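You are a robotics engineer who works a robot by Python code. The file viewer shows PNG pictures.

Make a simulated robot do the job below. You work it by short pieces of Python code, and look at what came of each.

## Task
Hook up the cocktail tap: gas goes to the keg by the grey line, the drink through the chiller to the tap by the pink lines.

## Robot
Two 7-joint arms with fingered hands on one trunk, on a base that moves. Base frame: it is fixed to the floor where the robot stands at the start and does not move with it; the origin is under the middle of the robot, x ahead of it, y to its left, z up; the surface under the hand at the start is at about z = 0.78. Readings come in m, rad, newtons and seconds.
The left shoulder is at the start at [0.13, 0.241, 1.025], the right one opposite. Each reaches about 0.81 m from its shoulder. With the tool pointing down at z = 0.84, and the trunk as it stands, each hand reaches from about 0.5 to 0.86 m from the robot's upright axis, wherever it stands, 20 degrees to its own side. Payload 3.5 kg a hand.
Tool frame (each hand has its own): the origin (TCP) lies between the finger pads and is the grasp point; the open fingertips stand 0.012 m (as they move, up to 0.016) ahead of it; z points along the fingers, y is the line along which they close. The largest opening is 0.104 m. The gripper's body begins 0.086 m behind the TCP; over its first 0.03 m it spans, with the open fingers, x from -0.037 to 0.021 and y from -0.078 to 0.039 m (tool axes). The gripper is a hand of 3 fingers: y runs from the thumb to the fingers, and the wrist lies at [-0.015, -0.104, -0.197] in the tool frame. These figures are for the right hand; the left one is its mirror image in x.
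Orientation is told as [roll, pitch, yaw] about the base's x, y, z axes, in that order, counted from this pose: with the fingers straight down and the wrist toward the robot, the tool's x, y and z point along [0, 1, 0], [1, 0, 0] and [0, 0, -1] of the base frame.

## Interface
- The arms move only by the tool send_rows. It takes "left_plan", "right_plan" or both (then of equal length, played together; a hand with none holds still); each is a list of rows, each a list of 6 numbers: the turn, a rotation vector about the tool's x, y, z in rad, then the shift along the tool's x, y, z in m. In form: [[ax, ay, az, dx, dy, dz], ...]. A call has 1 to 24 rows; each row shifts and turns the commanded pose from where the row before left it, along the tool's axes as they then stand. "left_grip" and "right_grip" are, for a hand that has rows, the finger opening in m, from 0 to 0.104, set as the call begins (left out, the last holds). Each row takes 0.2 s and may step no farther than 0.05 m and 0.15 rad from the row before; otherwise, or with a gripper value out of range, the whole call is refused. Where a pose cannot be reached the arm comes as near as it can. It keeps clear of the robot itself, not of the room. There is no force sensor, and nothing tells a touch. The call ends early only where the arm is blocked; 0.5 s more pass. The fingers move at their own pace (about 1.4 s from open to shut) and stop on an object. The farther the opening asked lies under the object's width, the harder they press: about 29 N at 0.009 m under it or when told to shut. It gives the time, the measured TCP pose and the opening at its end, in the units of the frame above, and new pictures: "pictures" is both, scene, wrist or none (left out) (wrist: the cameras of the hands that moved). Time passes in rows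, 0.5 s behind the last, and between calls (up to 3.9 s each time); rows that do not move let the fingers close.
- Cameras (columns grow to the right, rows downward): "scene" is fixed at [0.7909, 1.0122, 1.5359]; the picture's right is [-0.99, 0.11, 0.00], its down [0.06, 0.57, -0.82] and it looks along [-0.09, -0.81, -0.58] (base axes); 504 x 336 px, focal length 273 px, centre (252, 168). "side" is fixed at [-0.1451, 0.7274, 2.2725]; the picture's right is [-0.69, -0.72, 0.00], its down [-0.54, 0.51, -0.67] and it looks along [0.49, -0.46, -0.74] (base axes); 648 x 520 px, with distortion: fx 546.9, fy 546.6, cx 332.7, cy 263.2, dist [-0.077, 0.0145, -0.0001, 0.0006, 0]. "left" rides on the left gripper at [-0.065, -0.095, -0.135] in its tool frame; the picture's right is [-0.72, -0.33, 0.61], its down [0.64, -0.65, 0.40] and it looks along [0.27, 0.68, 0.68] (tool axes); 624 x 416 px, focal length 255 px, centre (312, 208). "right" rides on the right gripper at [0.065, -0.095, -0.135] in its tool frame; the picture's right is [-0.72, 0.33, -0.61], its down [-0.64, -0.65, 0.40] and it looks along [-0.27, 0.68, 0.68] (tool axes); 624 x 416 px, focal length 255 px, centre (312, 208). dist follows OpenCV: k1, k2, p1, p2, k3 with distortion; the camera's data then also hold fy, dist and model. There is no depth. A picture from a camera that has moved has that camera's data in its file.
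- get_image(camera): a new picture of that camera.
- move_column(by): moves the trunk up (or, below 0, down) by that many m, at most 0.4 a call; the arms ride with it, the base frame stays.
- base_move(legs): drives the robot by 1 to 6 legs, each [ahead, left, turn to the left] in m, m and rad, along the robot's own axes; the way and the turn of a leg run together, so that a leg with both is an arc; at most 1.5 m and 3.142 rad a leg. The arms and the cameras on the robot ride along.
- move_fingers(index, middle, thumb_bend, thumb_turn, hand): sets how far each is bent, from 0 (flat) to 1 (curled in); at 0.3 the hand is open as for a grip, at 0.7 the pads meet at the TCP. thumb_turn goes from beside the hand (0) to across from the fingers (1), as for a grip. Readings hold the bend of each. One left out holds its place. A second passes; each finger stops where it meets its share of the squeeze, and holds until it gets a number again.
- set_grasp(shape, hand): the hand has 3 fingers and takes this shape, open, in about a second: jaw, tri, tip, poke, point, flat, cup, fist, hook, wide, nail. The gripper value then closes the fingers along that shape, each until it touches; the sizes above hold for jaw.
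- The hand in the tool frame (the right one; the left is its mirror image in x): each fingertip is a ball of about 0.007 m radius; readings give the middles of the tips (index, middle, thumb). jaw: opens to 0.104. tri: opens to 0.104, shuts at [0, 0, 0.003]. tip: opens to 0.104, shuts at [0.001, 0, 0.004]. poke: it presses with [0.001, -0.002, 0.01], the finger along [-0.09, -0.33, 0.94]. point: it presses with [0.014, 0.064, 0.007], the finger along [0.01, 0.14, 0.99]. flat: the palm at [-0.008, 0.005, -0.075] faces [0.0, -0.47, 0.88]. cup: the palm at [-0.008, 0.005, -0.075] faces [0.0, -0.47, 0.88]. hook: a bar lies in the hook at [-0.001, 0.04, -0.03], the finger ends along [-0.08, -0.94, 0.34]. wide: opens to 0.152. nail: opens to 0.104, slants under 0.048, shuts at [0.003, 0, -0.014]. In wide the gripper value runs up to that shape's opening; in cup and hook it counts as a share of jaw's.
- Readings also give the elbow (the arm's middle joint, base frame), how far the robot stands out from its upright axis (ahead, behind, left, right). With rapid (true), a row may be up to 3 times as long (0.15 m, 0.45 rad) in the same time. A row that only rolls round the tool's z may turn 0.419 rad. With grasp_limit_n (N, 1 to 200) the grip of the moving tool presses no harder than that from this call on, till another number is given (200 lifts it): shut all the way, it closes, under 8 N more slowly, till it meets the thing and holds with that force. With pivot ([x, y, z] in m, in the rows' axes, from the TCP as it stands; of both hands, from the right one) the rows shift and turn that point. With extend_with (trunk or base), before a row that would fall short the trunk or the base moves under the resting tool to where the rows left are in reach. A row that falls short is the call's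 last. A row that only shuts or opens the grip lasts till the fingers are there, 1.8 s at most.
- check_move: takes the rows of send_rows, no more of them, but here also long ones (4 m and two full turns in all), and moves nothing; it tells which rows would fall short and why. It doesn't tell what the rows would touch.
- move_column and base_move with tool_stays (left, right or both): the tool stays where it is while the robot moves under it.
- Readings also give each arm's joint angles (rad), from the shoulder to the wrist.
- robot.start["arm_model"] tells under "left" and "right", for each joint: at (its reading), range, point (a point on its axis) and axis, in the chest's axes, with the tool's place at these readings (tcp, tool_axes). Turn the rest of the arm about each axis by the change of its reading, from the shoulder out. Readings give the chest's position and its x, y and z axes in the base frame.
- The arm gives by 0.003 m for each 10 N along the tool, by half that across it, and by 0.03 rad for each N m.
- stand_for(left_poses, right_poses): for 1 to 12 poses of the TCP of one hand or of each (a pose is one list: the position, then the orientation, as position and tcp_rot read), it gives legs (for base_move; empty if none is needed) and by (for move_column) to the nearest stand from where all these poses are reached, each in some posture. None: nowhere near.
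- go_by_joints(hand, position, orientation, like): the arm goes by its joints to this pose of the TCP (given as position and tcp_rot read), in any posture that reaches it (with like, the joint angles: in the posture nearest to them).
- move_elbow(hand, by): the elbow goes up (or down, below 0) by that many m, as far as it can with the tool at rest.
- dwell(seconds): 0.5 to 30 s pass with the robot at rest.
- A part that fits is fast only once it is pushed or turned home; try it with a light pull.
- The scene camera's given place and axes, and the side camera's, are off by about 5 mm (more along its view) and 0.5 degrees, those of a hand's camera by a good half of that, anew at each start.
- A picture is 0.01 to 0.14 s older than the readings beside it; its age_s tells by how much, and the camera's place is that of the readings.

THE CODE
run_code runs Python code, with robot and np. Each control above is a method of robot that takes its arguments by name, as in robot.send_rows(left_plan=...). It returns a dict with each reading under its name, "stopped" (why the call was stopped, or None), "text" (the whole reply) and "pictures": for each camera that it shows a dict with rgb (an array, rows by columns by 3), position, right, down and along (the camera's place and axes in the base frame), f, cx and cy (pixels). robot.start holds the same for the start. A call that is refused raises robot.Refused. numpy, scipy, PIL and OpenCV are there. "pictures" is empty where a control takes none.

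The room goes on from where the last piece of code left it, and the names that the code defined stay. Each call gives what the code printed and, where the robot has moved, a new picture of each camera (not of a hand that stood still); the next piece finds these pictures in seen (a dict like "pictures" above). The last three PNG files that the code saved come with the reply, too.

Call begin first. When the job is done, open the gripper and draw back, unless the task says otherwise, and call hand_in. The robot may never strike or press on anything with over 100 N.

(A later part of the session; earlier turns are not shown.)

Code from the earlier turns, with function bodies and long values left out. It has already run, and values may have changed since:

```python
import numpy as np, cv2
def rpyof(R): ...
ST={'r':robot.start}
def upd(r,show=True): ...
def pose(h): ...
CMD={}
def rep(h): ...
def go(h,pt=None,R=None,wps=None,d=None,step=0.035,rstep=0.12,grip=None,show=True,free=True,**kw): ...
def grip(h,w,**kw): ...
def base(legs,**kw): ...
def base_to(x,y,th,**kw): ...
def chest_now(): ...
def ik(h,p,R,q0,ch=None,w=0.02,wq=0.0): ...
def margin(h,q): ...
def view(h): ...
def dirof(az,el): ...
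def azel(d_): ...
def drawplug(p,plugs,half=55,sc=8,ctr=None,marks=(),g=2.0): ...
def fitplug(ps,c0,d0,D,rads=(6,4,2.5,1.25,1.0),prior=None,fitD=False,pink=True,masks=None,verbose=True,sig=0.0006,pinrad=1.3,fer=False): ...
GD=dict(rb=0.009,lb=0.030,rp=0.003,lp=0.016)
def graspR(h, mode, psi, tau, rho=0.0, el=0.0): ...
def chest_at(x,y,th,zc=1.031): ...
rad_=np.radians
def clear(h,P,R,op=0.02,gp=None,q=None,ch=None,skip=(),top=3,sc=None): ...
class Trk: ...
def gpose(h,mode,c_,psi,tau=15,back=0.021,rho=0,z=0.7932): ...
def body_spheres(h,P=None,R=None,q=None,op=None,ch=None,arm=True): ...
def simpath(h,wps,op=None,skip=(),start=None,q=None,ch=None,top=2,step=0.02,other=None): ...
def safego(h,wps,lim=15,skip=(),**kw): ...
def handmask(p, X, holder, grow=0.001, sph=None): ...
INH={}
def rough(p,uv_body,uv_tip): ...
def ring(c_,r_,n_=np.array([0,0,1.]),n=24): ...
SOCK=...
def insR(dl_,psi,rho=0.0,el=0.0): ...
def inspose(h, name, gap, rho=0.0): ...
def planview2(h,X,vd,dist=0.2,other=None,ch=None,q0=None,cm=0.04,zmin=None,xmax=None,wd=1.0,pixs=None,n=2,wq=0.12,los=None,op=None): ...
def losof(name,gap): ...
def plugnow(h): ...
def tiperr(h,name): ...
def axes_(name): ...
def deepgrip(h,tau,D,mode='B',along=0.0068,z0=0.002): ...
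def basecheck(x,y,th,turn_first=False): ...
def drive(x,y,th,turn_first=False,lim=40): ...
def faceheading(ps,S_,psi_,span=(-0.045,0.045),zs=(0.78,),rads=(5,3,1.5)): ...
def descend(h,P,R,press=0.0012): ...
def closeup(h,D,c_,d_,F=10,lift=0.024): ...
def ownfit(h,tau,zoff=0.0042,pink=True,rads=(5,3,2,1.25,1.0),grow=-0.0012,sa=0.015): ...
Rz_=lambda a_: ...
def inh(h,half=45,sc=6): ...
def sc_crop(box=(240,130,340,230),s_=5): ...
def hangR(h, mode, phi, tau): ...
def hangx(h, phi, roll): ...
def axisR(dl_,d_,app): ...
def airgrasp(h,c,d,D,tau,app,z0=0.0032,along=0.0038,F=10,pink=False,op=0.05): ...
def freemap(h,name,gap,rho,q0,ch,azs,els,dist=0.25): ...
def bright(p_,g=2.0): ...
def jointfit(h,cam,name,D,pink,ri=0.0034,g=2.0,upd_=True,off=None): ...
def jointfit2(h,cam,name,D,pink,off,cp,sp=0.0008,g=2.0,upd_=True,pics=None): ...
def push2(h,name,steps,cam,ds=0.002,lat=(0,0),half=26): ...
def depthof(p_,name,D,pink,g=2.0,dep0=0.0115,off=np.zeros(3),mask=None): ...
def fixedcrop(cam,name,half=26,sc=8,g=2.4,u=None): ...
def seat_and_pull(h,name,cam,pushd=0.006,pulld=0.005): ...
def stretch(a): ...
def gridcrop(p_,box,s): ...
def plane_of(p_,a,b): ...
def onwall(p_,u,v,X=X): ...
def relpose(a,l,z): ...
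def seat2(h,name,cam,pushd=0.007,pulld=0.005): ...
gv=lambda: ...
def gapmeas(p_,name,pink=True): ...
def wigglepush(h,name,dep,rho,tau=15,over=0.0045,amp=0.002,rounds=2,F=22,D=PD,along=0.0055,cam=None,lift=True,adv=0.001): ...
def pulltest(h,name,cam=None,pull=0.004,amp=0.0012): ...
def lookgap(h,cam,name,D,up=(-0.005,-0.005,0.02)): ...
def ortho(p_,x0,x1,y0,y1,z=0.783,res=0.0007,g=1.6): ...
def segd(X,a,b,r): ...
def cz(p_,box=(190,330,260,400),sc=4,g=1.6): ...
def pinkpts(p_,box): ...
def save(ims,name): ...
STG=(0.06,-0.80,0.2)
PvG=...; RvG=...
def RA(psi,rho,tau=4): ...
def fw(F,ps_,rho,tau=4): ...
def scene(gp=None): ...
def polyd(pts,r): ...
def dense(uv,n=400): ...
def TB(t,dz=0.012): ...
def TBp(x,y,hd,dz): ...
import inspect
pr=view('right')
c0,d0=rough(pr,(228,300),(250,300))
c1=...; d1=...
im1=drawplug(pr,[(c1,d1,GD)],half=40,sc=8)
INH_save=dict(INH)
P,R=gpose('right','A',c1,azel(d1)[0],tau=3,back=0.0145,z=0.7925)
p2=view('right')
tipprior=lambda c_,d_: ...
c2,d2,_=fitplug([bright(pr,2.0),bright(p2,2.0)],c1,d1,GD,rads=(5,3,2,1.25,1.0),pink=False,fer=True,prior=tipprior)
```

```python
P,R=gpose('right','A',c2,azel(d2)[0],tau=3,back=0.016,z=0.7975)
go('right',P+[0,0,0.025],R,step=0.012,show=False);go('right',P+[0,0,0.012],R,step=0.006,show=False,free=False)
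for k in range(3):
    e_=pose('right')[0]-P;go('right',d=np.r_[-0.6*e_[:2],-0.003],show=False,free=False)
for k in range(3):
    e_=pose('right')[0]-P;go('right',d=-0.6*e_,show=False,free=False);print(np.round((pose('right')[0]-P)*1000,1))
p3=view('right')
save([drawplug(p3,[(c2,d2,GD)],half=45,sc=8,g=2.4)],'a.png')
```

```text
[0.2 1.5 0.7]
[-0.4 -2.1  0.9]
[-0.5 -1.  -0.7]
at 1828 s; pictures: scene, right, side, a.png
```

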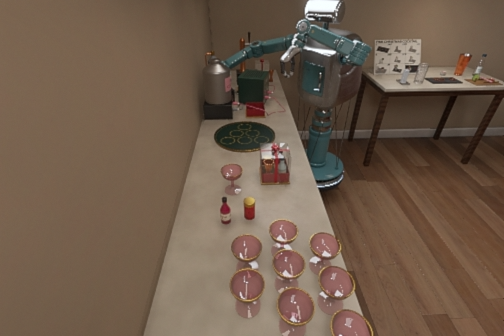

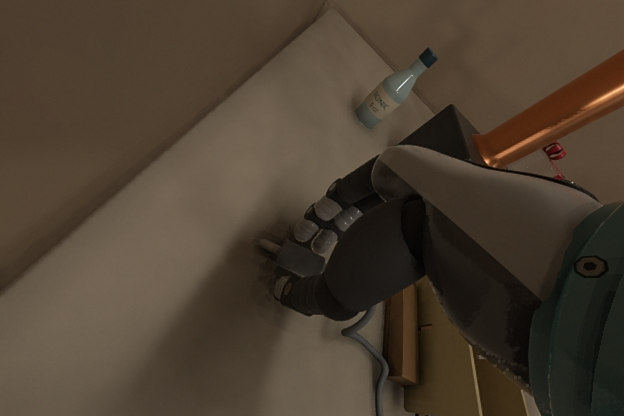

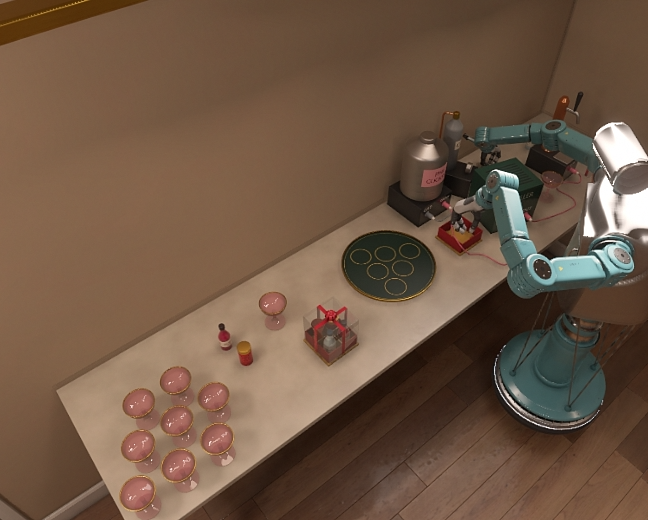

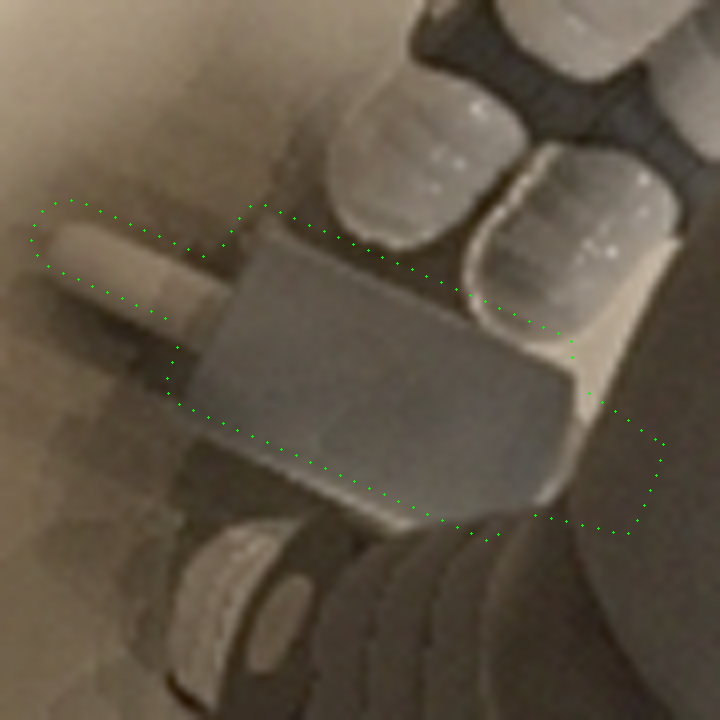

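```python
go('right',d=[0,0.001,0],show=False,free=False)
cl_,dl_=p3['R'].T@(c2-p3['P']),p3['R'].T@d2
grip('right',0.0,grasp_limit_n=5);upd(robot.dwell(seconds=0.5),False);p4=view('right');print(ST['r']['right_opening'],ST['r']['right_fingertips'],pose('right')[0])
ims=[drawplug(p4,[(c2,d2,GD)],half=45,sc=6,g=2.4)]
for k in range(4):
    go('right',d=[0,0,-0.0018],show=False,free=False);print('z meas %.4f cmd %.4f'%(pose('right')[0][2],CMD['right'][0][2]),ST['r']['right_opening'],np.round(np.array(ST['r']['right_fingertips'])*1000,1).tolist())
    if k%2: 
        p5=view('right');cf=np.r_[c2[:2],0.789];df=dirof(azel(d2)[0],0);ims.append(drawplug(p5,[(cf,df,GD)],half=45,sc=6,g=2.4))
save(ims,'a.png')
```

```text
right at [ 0.7893 -1.1071  0.7952] [0.052, -0.005, -1.734] meas-cmd mm [ 0.2  0.6 -2.8] rot [-0.005  0.001  0.001] open 0.0135 bend [0.66, 0.66, 0.63, 1.0] elb [0.5304, -1.079, 1.0899] q [1.438, 0.906, -1.644, 0.892, 1.068, -1.576, 2.286] t 1830.1
  tips [[0.0057, 0.0121, 0.0039], [-0.0108, 0.0122, 0.0038], [0.0001, -0.0177, 0.0027]]
0.0125 [[0.0068, 0.0114, 0.0048], [-0.0113, 0.0126, 0.0027], [-0.0003, -0.0161, 0.0031]] [ 0.7892 -1.1069  0.7952]
z meas 0.7947 cmd 0.7962 0.0125 [[6.8, 11.4, 4.8], [-11.3, 12.6, 2.7], [-0.3, -16.1, 3.1]]
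z meas 0.7961 cmd 0.7944 0.0125 [[6.8, 11.4, 4.8], [-11.3, 12.6, 2.7], [-0.3, -16.1, 3.1]]
z meas 0.7951 cmd 0.7926 0.0126 [[6.8, 11.4, 4.8], [-11.3, 12.6, 2.7], [-0.3, -16.1, 3.1]]
z meas 0.7912 cmd 0.7908 0.0126 [[6.8, 11.3, 3.6], [-11.3, 12.6, 2.7], [-1.1, -16.3, 2.8]]
at 1833 s; pictures: scene, right, side, a.png
```

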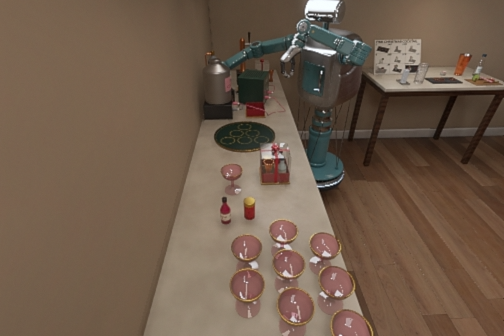

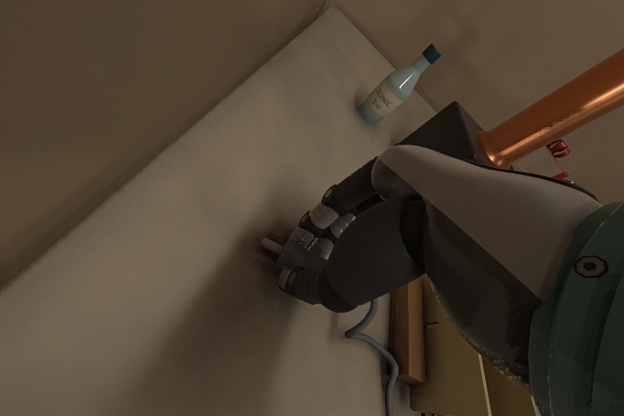

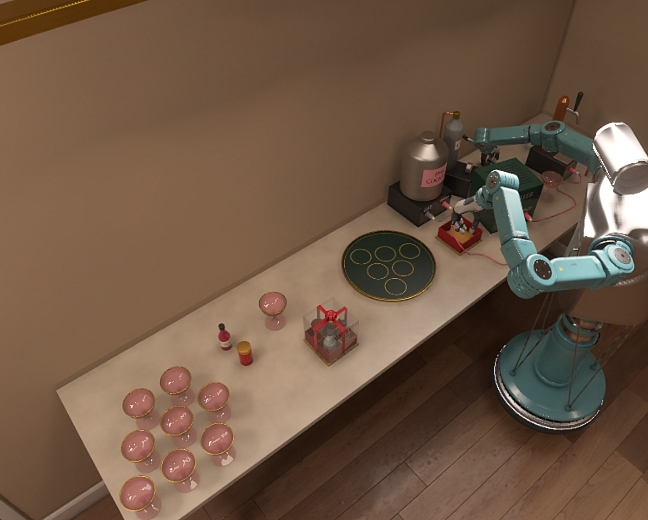

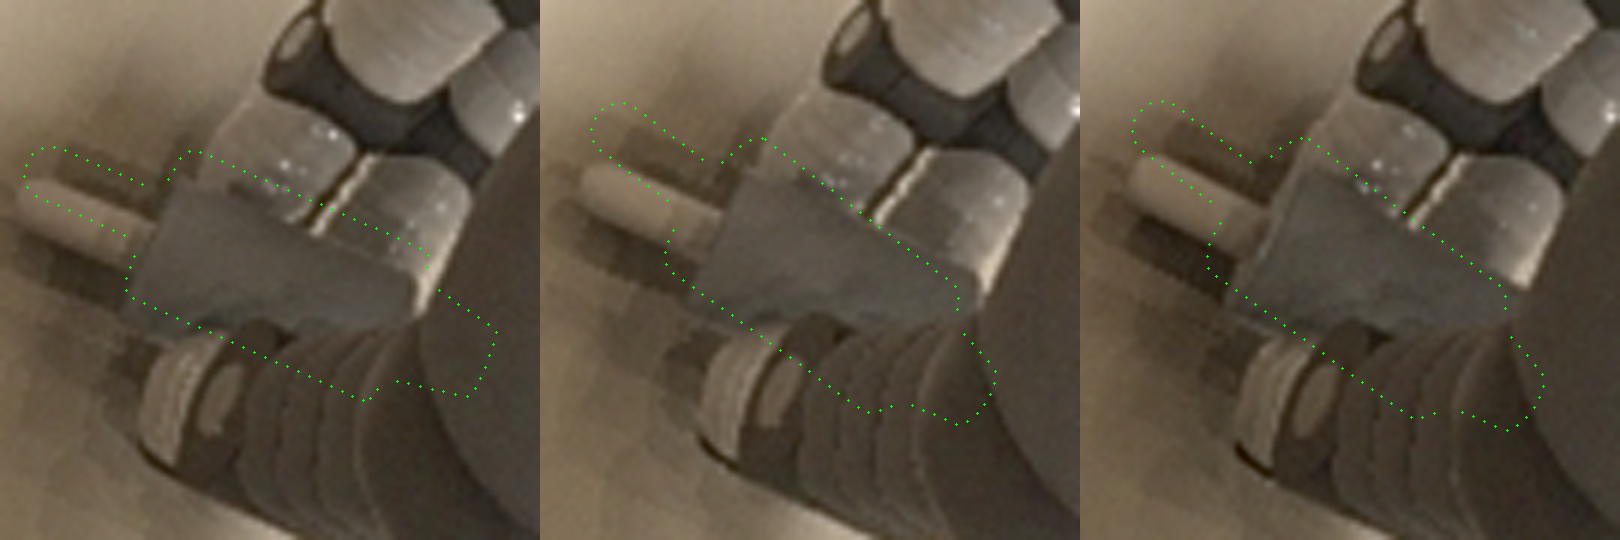

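```python
def fit1(h,p_,c0,d0,prior,rads=(6,4,2,1.25,1.0),g=2.4):
    m=handmask(p_,c0,h,grow=-0.0012,sph=body_spheres(h,p_['P'],p_['R'],op=max(0,ST['r'][h+'_opening'])-0.001,arm=False))
    return fitplug([bright(p_,g)],c0,d0,GD,rads=rads,masks=[m],pink=False,fer=True,pinrad=4,prior=prior)[:2]
ims=[]
for el in (0,-10,-20):
    c0=np.r_[c2[:2]+[0.001,0.003],0.789+0.015*np.sin(rad_(-el))];d0=dirof(azel(d2)[0],rad_(el))
    c5,d5=fit1('right',p5,c0,d0,tipprior);print(np.round(p5['R'].T@(c5-p5['P'])*1000,1),np.round(p5['R'].T@d5,3))
    ims.append(drawplug(p5,[(c5,d5,GD)],half=36,sc=8,g=2.6))
save(ims,'a.png')
```

```text
plug c [ 0.7868 -1.1046  0.7907] az/el deg [-4.2 -7.3] n [(29, 30)] med px 0.17  
[-1.7 -2.3  0.6] [ 0.98  -0.089  0.18 ]
plug c [ 0.7869 -1.1048  0.7905] az/el deg [-3.7 -6.6] n [(26, 31)] med px 0.17  
[-1.6 -2.2  0.7] [ 0.981 -0.098  0.169]
plug c [ 0.7885 -1.1021  0.7945] az/el deg [-15.  -22.6] n [(28, 31)] med px 0.22  
[-0.3 -5.  -3.2] [0.896 0.09  0.434]
at 1833 s; pictures: a.png
```

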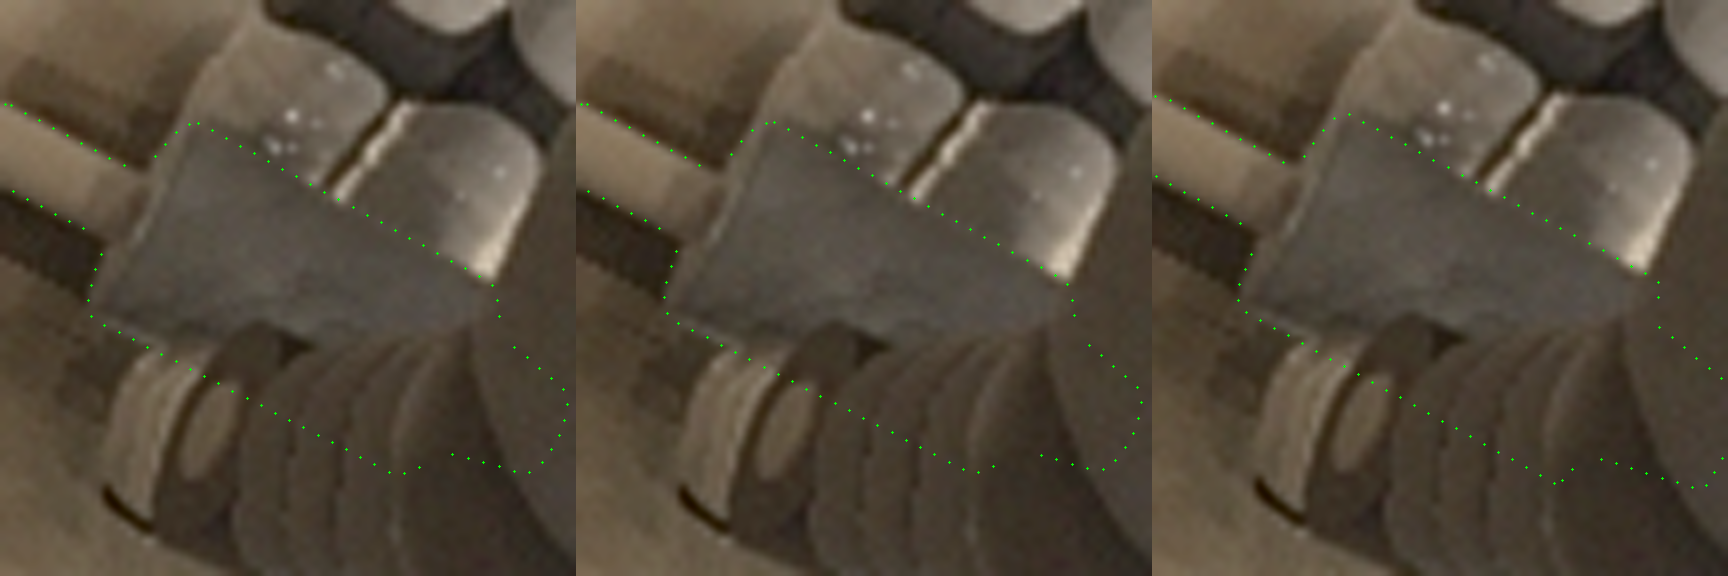

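```python
psi=azel(d2)[0];Pc,Rc=CMD['right']
R2=graspR('right','A',psi,rad_(-3),0)
print(clear('right',Pc,R2,0.013,q=np.array(ST['r']['right_joint angles']),top=3))
go('right',Pc+[0,0,-0.0005],R2,rstep=0.03,show=False,free=False);rep('right')
p6=view('right');c6,d6=fit1('right',p6,c5*0+np.array([0.7868,-1.1046,0.7907]),dirof(rad_(-4),rad_(-7)),tipprior);print(np.round(p6['R'].T@(c6-p6['P'])*1000,1),np.round(p6['R'].T@d6,3))
im=drawplug(p6,[(c6,d6,GD)],half=45,sc=8,g=2.6)
INH['right']=(p6['R'].T@(c6-p6['P']),p6['R'].T@d6,GD)
grip('right',0.0,grasp_limit_n=9)
go('right',Pc+[0,0,0.03],graspR('right','A',psi,rad_(3),0),step=0.008,rstep=0.03)
p7=view('right');print(ST['r']['right_opening'],ST['r']['right_fingertips'])
save([im,drawplug(p7,[(*plugnow('right'),GD)],half=45,sc=8,g=2.6)],'a.png')
```

```text
[(-0.5, 'table', 'index'), (15.4, 'wall', 'camera'), (37.2, 'chiller', 'forearm')]
right at [ 0.7887 -1.1067  0.7944] [-0.046, -0.005, -1.736] meas-cmd mm [-0.4  1.   4.1] rot [-0.006 -0.005 -0.001] open 0.0117 bend [0.67, 0.66, 0.64, 1.0] elb [0.5389, -1.0495, 1.0804] q [1.429, 0.787, -1.628, 0.634, 1.114, -1.585, 2.101] t 1834.1
plug c [ 0.7865 -1.106   0.7906] az/el deg [-2.1 -6.6] n [(38, 22)] med px 0.15  
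[-2.4 -0.7  3. ] [ 0.989 -0.13   0.067]
right at [ 0.7887 -1.1067  0.7943] [-0.046, -0.007, -1.736] meas-cmd mm [-0.4  1.   4. ] rot [-0.008 -0.005 -0.001] open 0.0119 bend [0.67, 0.67, 0.64, 1.0] elb [0.5386, -1.0494, 1.0778] q [1.429, 0.787, -1.63, 0.634, 1.112, -1.585, 2.101] t 1834.7
  tips [[0.0065, 0.0112, 0.0043], [-0.0112, 0.0122, 0.003], [0.0001, -0.0161, 0.0035]]
right at [ 0.7877 -1.1069  0.8218] [0.055, -0.002, -1.734] meas-cmd mm [-1.4  0.8  1. ] rot [-0.002 -0.002  0.001] open 0.0119 bend [0.66, 0.67, 0.64, 1.0] elb [0.5306, -1.0882, 1.1032] q [1.504, 0.942, -1.679, 0.955, 1.091, -1.616, 2.29] t 1835.9
0.0119 [[0.0073, 0.0108, 0.0033], [-0.0112, 0.0122, 0.003], [0.0011, -0.0163, 0.0027]]
at 1836 s; pictures: scene, right, side, a.png
```

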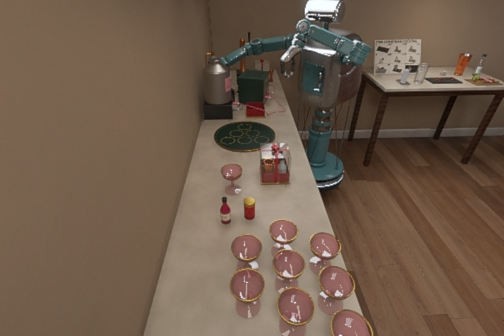

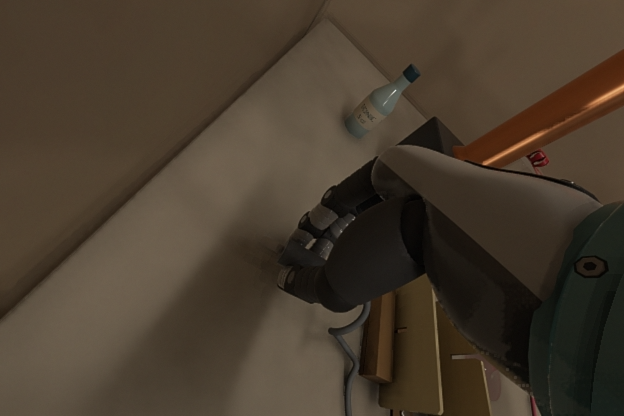

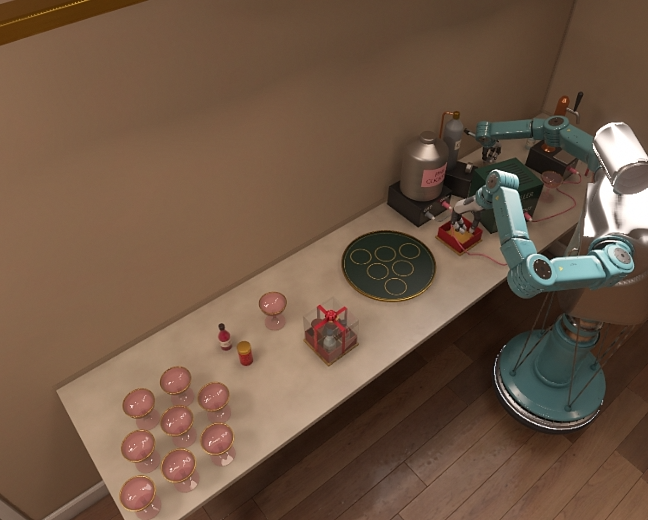

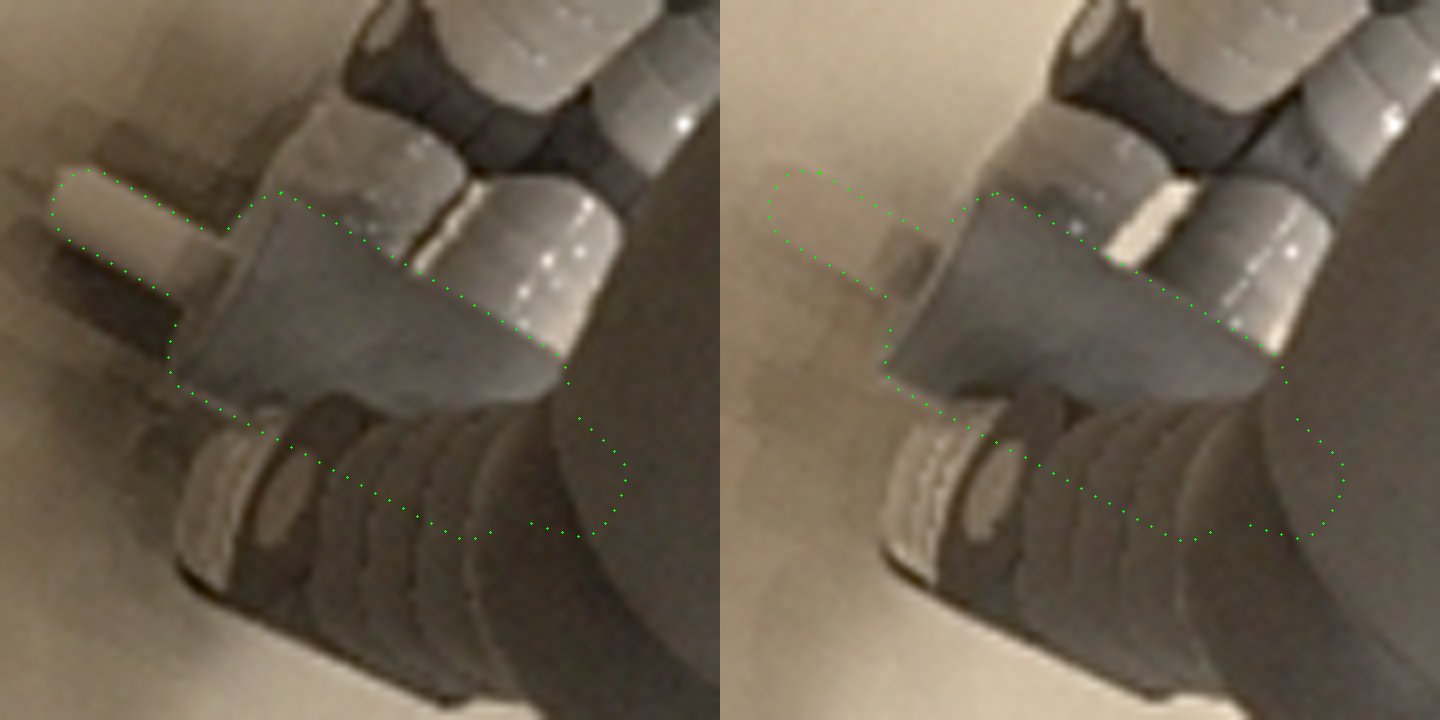

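```python
S_,psiG=SOCK['GAS'];eG=dirof(psiG,0);AG=axes_('GAS');sc_=scene()
print('free behind socket',[(round(s,3),round(float(sc_['chiller']((S_-s*eG)[None])[0]),4)) for s in (0.06,0.07,0.08,0.09,0.1)])
Pg,Rg=inspose('right','GAS',0.012,-50);print(Pg,rpyof(Rg))
qg=np.array(ST['r']['right_joint angles']);ch=chest_now()
for _ in range(4): qg,e_,_p=ik('right',Pg,Rg,qg,ch,w=0.01,wq=0.05)
Og=body_spheres('right',Pg,Rg,qg,0.012,ch)
for az,el in [(-60,-62),(-50,-55),(-70,-50)]:
    o=planview2('left',S_-0.01*eG,dirof(rad_(az),rad_(el)),dist=0.2,other=Og,cm=0.025,los=losof('GAS',0.008),n=2)
```

```text
free behind socket [(0.06, 0.02), (0.07, 0.0124), (0.08, 0.0049), (0.09, -0.0027), (0.1, -0.0102)]
[ 0.6958 -0.936   0.8311] [-0.0882  0.8713 -1.41  ]
view left P [ 0.683 -0.774  0.872] rpy [-0.67  0.25  0.81] q [ 1.45 -0.34 -1.6   0.96  0.72 -1.02  2.17] pix [508. 319.] dist 0.269 az/el [-52. -51.] cost 2.79 occ [1 1 1] [(24.0, 'kegstand', 'index'), (24.3, 'chiller', 'thumb')] other 131
view left P [ 0.676 -0.78   0.881] rpy [-0.57  0.19  0.32] q [ 1.47 -0.31 -1.5   0.85  1.04 -0.86  1.36] pix [470. 223.] dist 0.285 az/el [-50. -50.] cost 3.02 occ [1 1 1] [(23.8, 'chiller', 'thumb'), (24.0, 'kegstand', 'middle')] other 132
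view left P [ 0.683 -0.774  0.871] rpy [-0.71  0.17  0.76] q [ 1.28 -0.31 -1.39  1.03  0.42 -1.07  2.05] pix [510. 315.] dist 0.269 az/el [-48. -49.] cost 2.62 occ [1 1 1] [(21.8, 'chiller', 'flange'), (23.7, 'kegstand', 'index')] other 132
view left P [ 0.676 -0.78   0.874] rpy [-0.59  0.04  0.28] q [ 1.36 -0.24 -1.44  1.01  0.74 -0.82  1.44] pix [472. 223.] dist 0.281 az/el [-45. -45.] cost 2.84 occ [1 1 1] [(23.7, 'chiller', 'thumb'), (23.7, 'kegstand', 'middle')] other 131
view left P [ 0.685 -0.762  0.876] rpy [-0.74  0.24  0.71] q [ 1.33 -0.23 -1.43  1.06  0.58 -0.98  2.03] pix [504. 315.] dist 0.287 az/el [-54. -47.] cost 2.86 occ [1 1 1] [(23.0, 'plugDRINK', 'middle'), (23.2, 'kegstand', 'index')] other 145
view left P [ 0.652 -0.771  0.869] rpy [-0.76  0.3   0.42] q [ 1.31 -0.13 -1.41  1.14  0.85 -0.86  1.67] pix [468. 229.] dist 0.304 az/el [-52. -43.] cost 3.19 occ [1 1 1] [(23.0, 'plugDRINK', 'middle'), (23.3, 'chiller', 'thumb')] other 143
at 1836 s; pictures: none, as the robot has not moved
```

```python
def plugpose(c_,psi,rho,h='right'):
    cl_,dl_,D=INH[h];R=insR(dl_,rad_(psi),rho);return np.array(c_,float)-R@cl_,R
def plugclear(P,R,h='right',skip=('table',)):
    cl_,dl_,D=INH[h];X=P+(cl_+np.array([0.028,0.02,0.012,0,-0.012,-0.022])[:,None]*dl_)@R.T;r_=np.array([.003,.003,.009,.009,.009,.006])
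    return sorted((round(float((f(X)-r_).min())*1000,1),k) for k,f in scene().items() if k not in skip)[:2]
W1=plugpose((0.755,-1.055,0.84),15,-30)
simpath('right',[W1]);print(plugclear(*W1))
q=simpath('right',[W1])
for t in (0.25,0.5,0.75,1.0):
    st=np.array([0.0763,-0.7893,0.448])*(1-t)+t*np.array(STG);ch=chest_at(*st,zc=1.16)
    for _ in range(3): q,e_,_p=ik('right',*W1,q,ch,w=0.01,wq=0.05)
    print(t,round(e_,4),np.round(q,2),round(margin('right',q).min(),2),clear('right',*W1,0.012,q=q,ch=ch,top=3))
print(chest_now()[0],chest_at(0.0763,-0.7893,0.448,1.16)[0])
```

```text
 seg 0 ikerr 0.0000 margin 0.41 q [ 1.49  1.22 -1.52  1.24  1.44 -1.42  1.94] [(31.8, 'table', 'middle'), (38.9, 'wall', 'camera'), (43.5, 'rack', 'middle')] other 371
[(31.9, 'rack'), (73.0, 'gasstand')]
 seg 0 ikerr 0.0000 margin 0.41 q [ 1.49  1.22 -1.52  1.24  1.44 -1.42  1.94] [(31.8, 'table', 'middle'), (38.9, 'wall', 'camera'), (43.5, 'rack', 'middle')] other 371
0.25 0.0 [ 1.51  1.07 -1.52  1.11  1.43 -1.43  1.9 ] 0.58 [(43.6, 'rack', 'middle'), (45.2, 'table', 'index'), (62.8, 'gasstand', 'thumb')]
0.5 0.0 [ 1.53  0.92 -1.52  0.99  1.42 -1.44  1.86] 0.57 [(43.6, 'rack', 'middle'), (45.2, 'table', 'index'), (62.8, 'gasstand', 'thumb')]
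0.75 0.0 [ 1.54  0.77 -1.52  0.84  1.41 -1.44  1.81] 0.56 [(43.6, 'rack', 'middle'), (45.2, 'table', 'index'), (62.8, 'gasstand', 'thumb')]
1.0 0.0 [ 1.56  0.58 -1.52  0.63  1.4  -1.44  1.72] 0.57 [(43.6, 'rack', 'middle'), (45.2, 'table', 'index'), (62.8, 'gasstand', 'thumb')]
[ 0.1346 -0.7636  1.157 ] [ 0.1299 -0.7635  1.16  ]
at 1836 s; pictures: none, as the robot has not moved
```

```python
W1=plugpose((0.762,-1.05,0.84),15,-30)
safego('right',[W1],lim=20,step=0.02,rstep=0.08)
p8=view('right')
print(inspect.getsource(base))
print(basecheck(*STG,False))
save([drawplug(p8,[(*plugnow('right'),GD)],half=45,sc=8,g=2.6)],'a.png')
```

```text
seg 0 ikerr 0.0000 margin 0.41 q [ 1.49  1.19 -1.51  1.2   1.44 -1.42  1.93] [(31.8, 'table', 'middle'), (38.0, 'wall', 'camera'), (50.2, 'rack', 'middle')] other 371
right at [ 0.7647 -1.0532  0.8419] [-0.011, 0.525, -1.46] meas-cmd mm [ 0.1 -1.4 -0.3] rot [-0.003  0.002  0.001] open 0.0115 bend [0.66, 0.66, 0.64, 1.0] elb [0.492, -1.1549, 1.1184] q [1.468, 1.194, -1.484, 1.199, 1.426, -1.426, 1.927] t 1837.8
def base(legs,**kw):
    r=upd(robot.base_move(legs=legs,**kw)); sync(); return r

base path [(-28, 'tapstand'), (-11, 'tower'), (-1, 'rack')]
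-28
at 1838 s; pictures: scene, right, side, a.png
```

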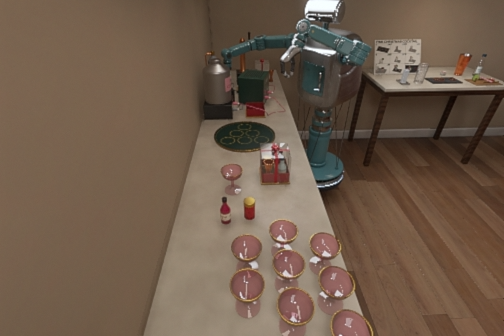

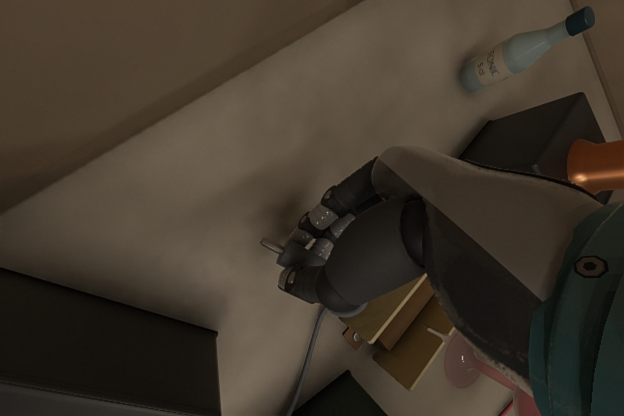

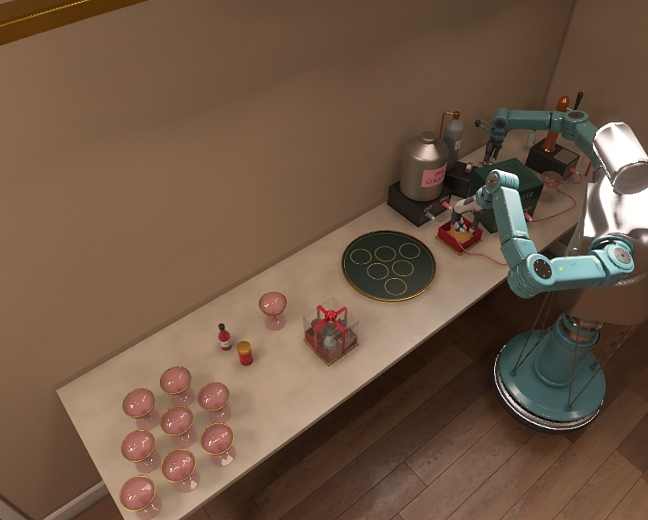

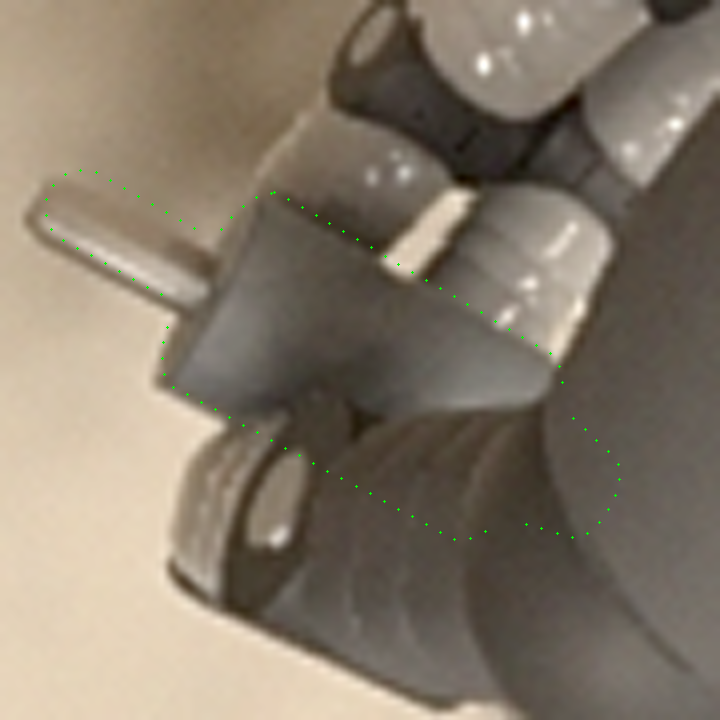

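```python
Pb,Rb=pose('right')
r=base_to(*STG,tool_stays='right');print(r['stopped'],r['robot x, y, heading'],r['chest position']);rep('right');rep('left')
print(np.round((pose('right')[0]-Pb)*1000,1))
p8=view('right')
Pg,Rg=inspose('right','GAS',0.012,-50)
qg=np.array(ST['r']['right_joint angles']);ch=chest_now()
for _ in range(4): qg,e_,_p=ik('right',Pg,Rg,qg,ch,w=0.01,wq=0.05)
Og=body_spheres('right',Pg,Rg,qg,0.012,ch)
print(PvG,rpyof(RvG))
simpath('left',[(np.array([0.58,-0.68,1.04]),RvG),(PvG,RvG)],other=Og)
save([drawplug(p8,[(*plugnow('right'),GD)],half=45,sc=8,g=2.6)],'a.png')
```

```text
t 1841.1 stopped None base [0.0644, -0.7983, 0.211] trunk [-0.252, 0.502]
  left [0.5071, -0.5215, 1.0998] [0.0, 0.198, 0.107] open 0.0093 elb [0.2683, -0.3141, 1.2324] q [2.056, 0.792, -1.421, 1.892, 1.52, -1.616, 1.0]
  right [0.7655, -1.0483, 0.8409] [-0.004, 0.524, -1.454] open 0.0116 elb [0.478, -1.1005, 1.1058] q [1.552, 0.576, -1.494, 0.635, 1.375, -1.449, 1.731]
None [0.0644, -0.7983, 0.211] [0.1238, -0.7873, 1.1568]
right at [ 0.7655 -1.0483  0.8409] [-0.004, 0.524, -1.454] meas-cmd mm [0. 0. 0.] rot [0. 0. 0.] open 0.0116 bend [0.67, 0.66, 0.64, 1.0] elb [0.478, -1.1005, 1.1058] q [1.552, 0.576, -1.494, 0.635, 1.375, -1.449, 1.731] t 1841.1
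left at [ 0.5071 -0.5215  1.0998] [0.0, 0.198, 0.107] meas-cmd mm [0. 0. 0.] rot [0. 0. 0.] open 0.0093 bend [0.66, 0.66, 0.67, 1.0] elb [0.2683, -0.3141, 1.2324] q [2.056, 0.792, -1.421, 1.892, 1.52, -1.616, 1.0] t 1841.1
[ 0.8  4.9 -1. ]
[ 0.651 -0.752  0.955] [0.02 0.4  0.4 ]
 seg 0 ikerr 0.0000 margin 0.37 q [ 1.99  0.17 -1.56  1.32  1.55 -1.64  1.33] [(102.0, 'keg', 'index'), (111.7, 'chiller', 'thumb'), (248.7, 'redbox', 'index')] other 277
 seg 1 ikerr 0.0003 margin 0.12 q [ 1.82 -0.28 -1.65  0.59  1.47 -1.47  1.07] [(38.2, 'keg', 'palm'), (39.0, 'chiller', 'thumb')] other 152
at 1841 s; pictures: scene, right, left, side, a.png
```

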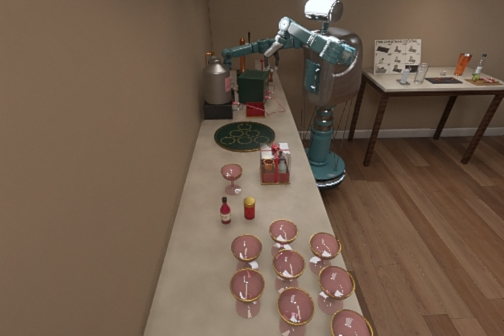

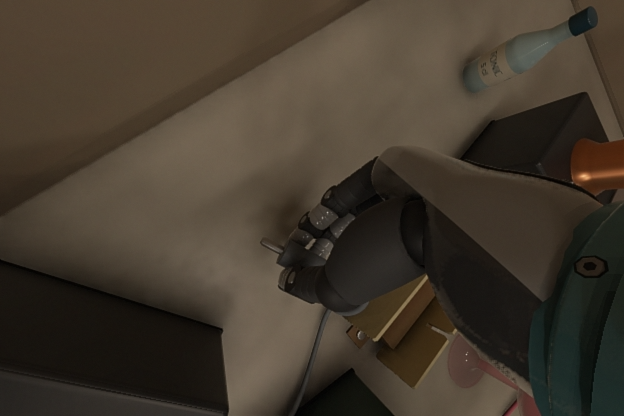

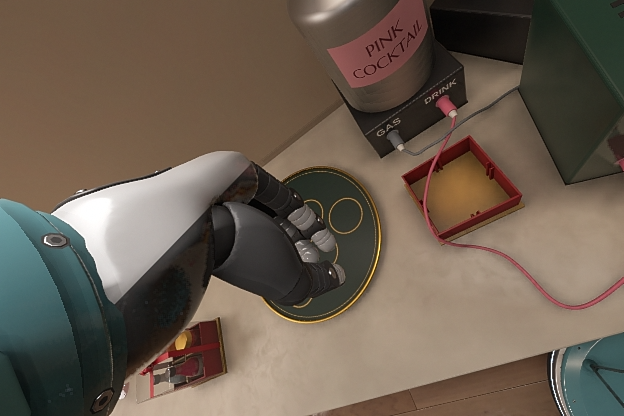

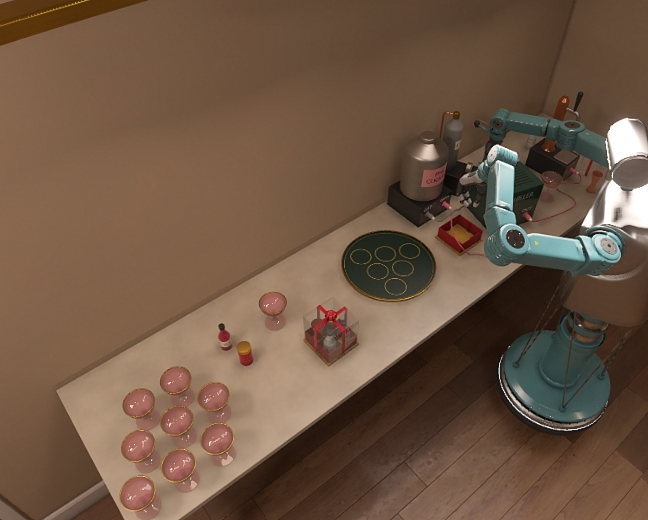

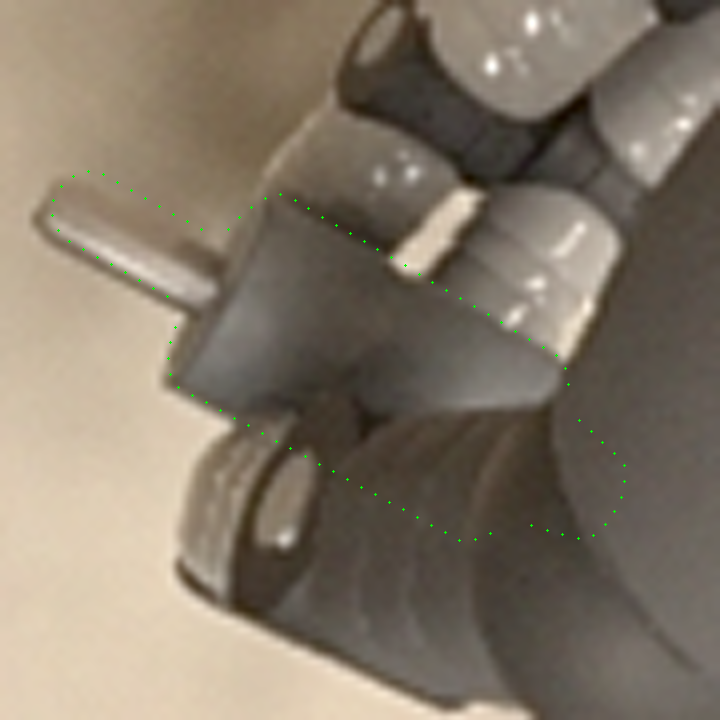

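```python
safego('left',[(np.array([0.58,-0.68,1.04]),RvG),(PvG,RvG)],lim=25)
cg=lambda gap,s,dz=0:S_-(gap+0.031)*eG-s*AG[1]+[0,0,dz]
W2=plugpose(cg(0.010,0.085,0.012),20.8,-40);W3=plugpose(cg(0.012,0.04,0.006),20.8,-48);W4=plugpose(cg(0.011,0.0),20.8,-50)
simpath('right',[W2,W3,W4]);print([plugclear(*w) for w in (W2,W3,W4)])
safego('right',[W2],lim=12,step=0.015,rstep=0.06)
pl=view('left');p8=view('right')
save([drawplug(p8,[(*plugnow('right'),GD)],half=45,sc=8,g=2.6),drawplug(pl,[(*plugnow('right'),GD)],half=90,sc=4,g=2.6,marks=[ring(S_,0.012,eG)])],'a.png')
```

```text
seg 0 ikerr 0.0000 margin 0.37 q [ 1.99  0.17 -1.56  1.32  1.55 -1.64  1.33] [(102.0, 'keg', 'index'), (111.7, 'chiller', 'thumb'), (248.7, 'redbox', 'index')] other 287
 seg 1 ikerr 0.0003 margin 0.12 q [ 1.82 -0.28 -1.65  0.59  1.47 -1.47  1.07] [(38.2, 'keg', 'palm'), (39.0, 'chiller', 'thumb')] other 187
left at [ 0.6516 -0.7547  0.9578] [0.022, 0.402, 0.398] meas-cmd mm [ 0.6 -2.7  2.8] rot [ 0.001  0.003 -0.003] open 0.0093 bend [0.66, 0.66, 0.67, 1.0] elb [0.3878, -0.6099, 1.1718] q [1.796, -0.307, -1.576, 0.543, 1.398, -1.497, 1.037] t 1843.9
 seg 0 ikerr 0.0001 margin 0.53 q [ 1.5   0.71 -1.43  0.9   1.5  -1.47  1.74] [(14.2, 'rack', 'middle'), (33.8, 'gasstand', 'thumb'), (44.1, 'table', 'index')] other 185
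 seg 1 ikerr 0.0000 margin 0.54 q [ 1.45  0.7  -1.38  0.95  1.59 -1.45  1.76] [(5.9, 'rack', 'middle'), (28.7, 'gasstand', 'thumb')] other 176
 seg 2 ikerr 0.0000 margin 0.56 q [ 1.43  0.69 -1.38  1.03  1.6  -1.43  1.86] [(11.5, 'rack', 'middle'), (23.3, 'chiller', 'middle'), (28.2, 'gasstand', 'thumb')] other 151
[[(17.4, 'rack'), (28.6, 'gasstand')], [(11.7, 'gasstand'), (36.5, 'chiller')], [(10.7, 'gasstand'), (10.9, 'chiller')]]
 seg 0 ikerr 0.0001 margin 0.53 q [ 1.5   0.71 -1.43  0.9   1.5  -1.47  1.74] [(14.2, 'rack', 'middle'), (33.8, 'gasstand', 'thumb'), (44.1, 'table', 'index')] other 185
right at [ 0.7273 -1.0142  0.8439] [-0.039, 0.698, -1.371] meas-cmd mm [-0.5  0.3  0.3] rot [-0.001 -0.003  0.005] open 0.0114 bend [0.67, 0.66, 0.64, 1.0] elb [0.4622, -1.1401, 1.0993] q [1.494, 0.71, -1.41, 0.904, 1.482, -1.473, 1.733] t 1845.0
at 1845 s; pictures: scene, right, left, side, a.png
```

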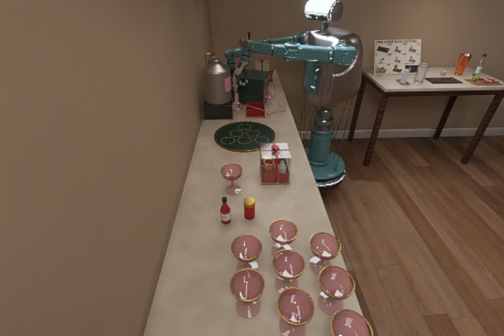

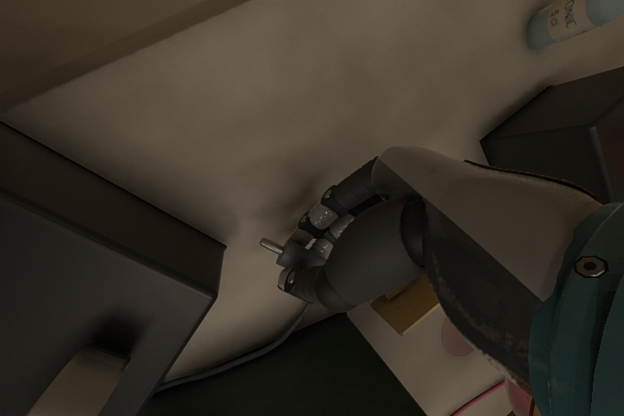

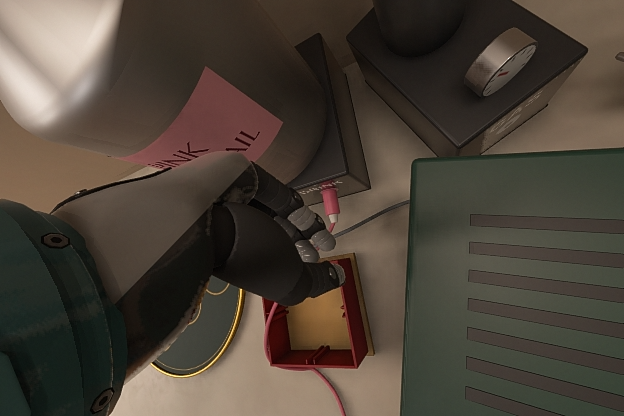

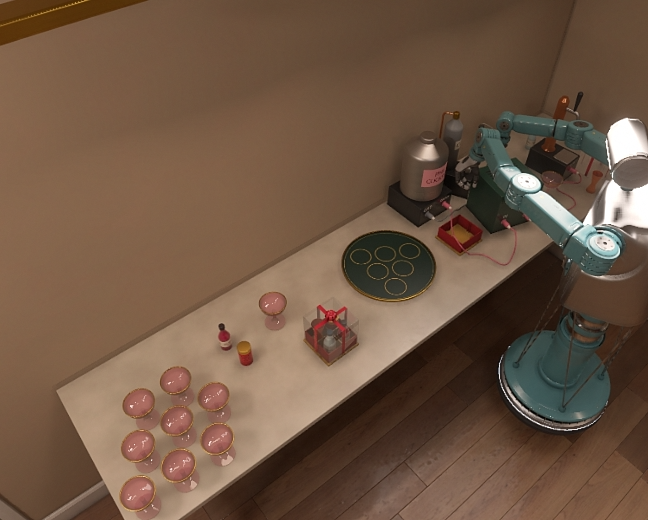

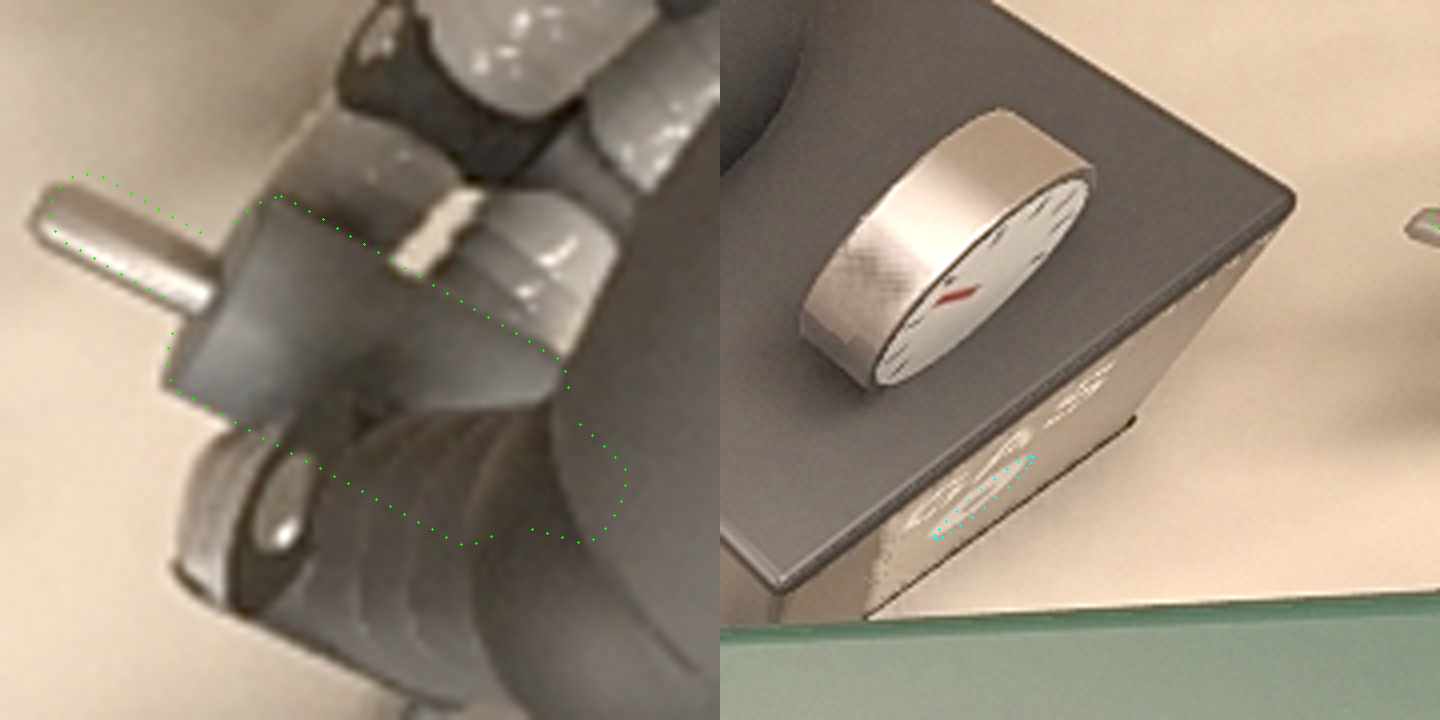

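```python
W3=plugpose(cg(0.012,0.045,0.022),20.8,-42);W3b=plugpose(cg(0.011,0.01,0.012),20.8,-48);W4=plugpose(cg(0.010,0.0),20.8,-50)
print([plugclear(*w) for w in (W3,W3b,W4)])
ok=safego('right',[W3,W3b,W4],lim=12,step=0.012,rstep=0.06)
if ok:
    ims=jointfit('right','left','GAS',GD,False,ri=0.0034,g=2.0);save(ims,'a.png');print(tiperr('right','GAS'))
```

```text
[[(11.7, 'gasstand'), (37.2, 'gauge')], [(10.7, 'gasstand'), (17.5, 'chiller')], [(9.7, 'gasstand'), (11.7, 'chiller')]]
 seg 0 ikerr 0.0000 margin 0.51 q [ 1.5   0.72 -1.4   1.04  1.51 -1.49  1.86] [(12.4, 'rack', 'middle'), (29.1, 'gasstand', 'index')] other 153
 seg 1 ikerr 0.0000 margin 0.53 q [ 1.45  0.7  -1.37  1.05  1.57 -1.46  1.87] [(20.3, 'rack', 'middle'), (27.9, 'gasstand', 'index')] other 147
 seg 2 ikerr 0.0000 margin 0.58 q [ 1.42  0.68 -1.36  1.02  1.59 -1.43  1.85] [(23.9, 'chiller', 'middle'), (26.5, 'gasstand', 'index')] other 151
right at [ 0.6967 -0.9357  0.8317] [-0.09, 0.871, -1.414] meas-cmd mm [-1.  -0.4  0.6] rot [-0.     0.001 -0.002] open 0.0111 bend [0.67, 0.66, 0.64, 1.0] elb [0.465, -1.1349, 1.0786] q [1.403, 0.677, -1.332, 1.025, 1.569, -1.445, 1.857] t 1847.4
ring seen off by mm [ 1.   0.6 -0.1]
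plug c [ 0.6933 -0.9339  0.8298] az/el deg [27.  -2.9] n [(39, 16), (29, 16)] med px 0.22  [[0.2, 0.4, -0.1], [-0.2, -0.4, 0.1]]
in hand c [-2.3 -0.1  2.7] d [ 0.97  -0.16   0.182] tip [27.8 -5.1  8.3]
tip by other cam mm [-12.1   2.9  -1.5]
(array([-0.0112,  0.0027, -0.0012]), array([ 6.1435, -2.8667]))
at 1847 s; pictures: scene, right, side, a.png
```

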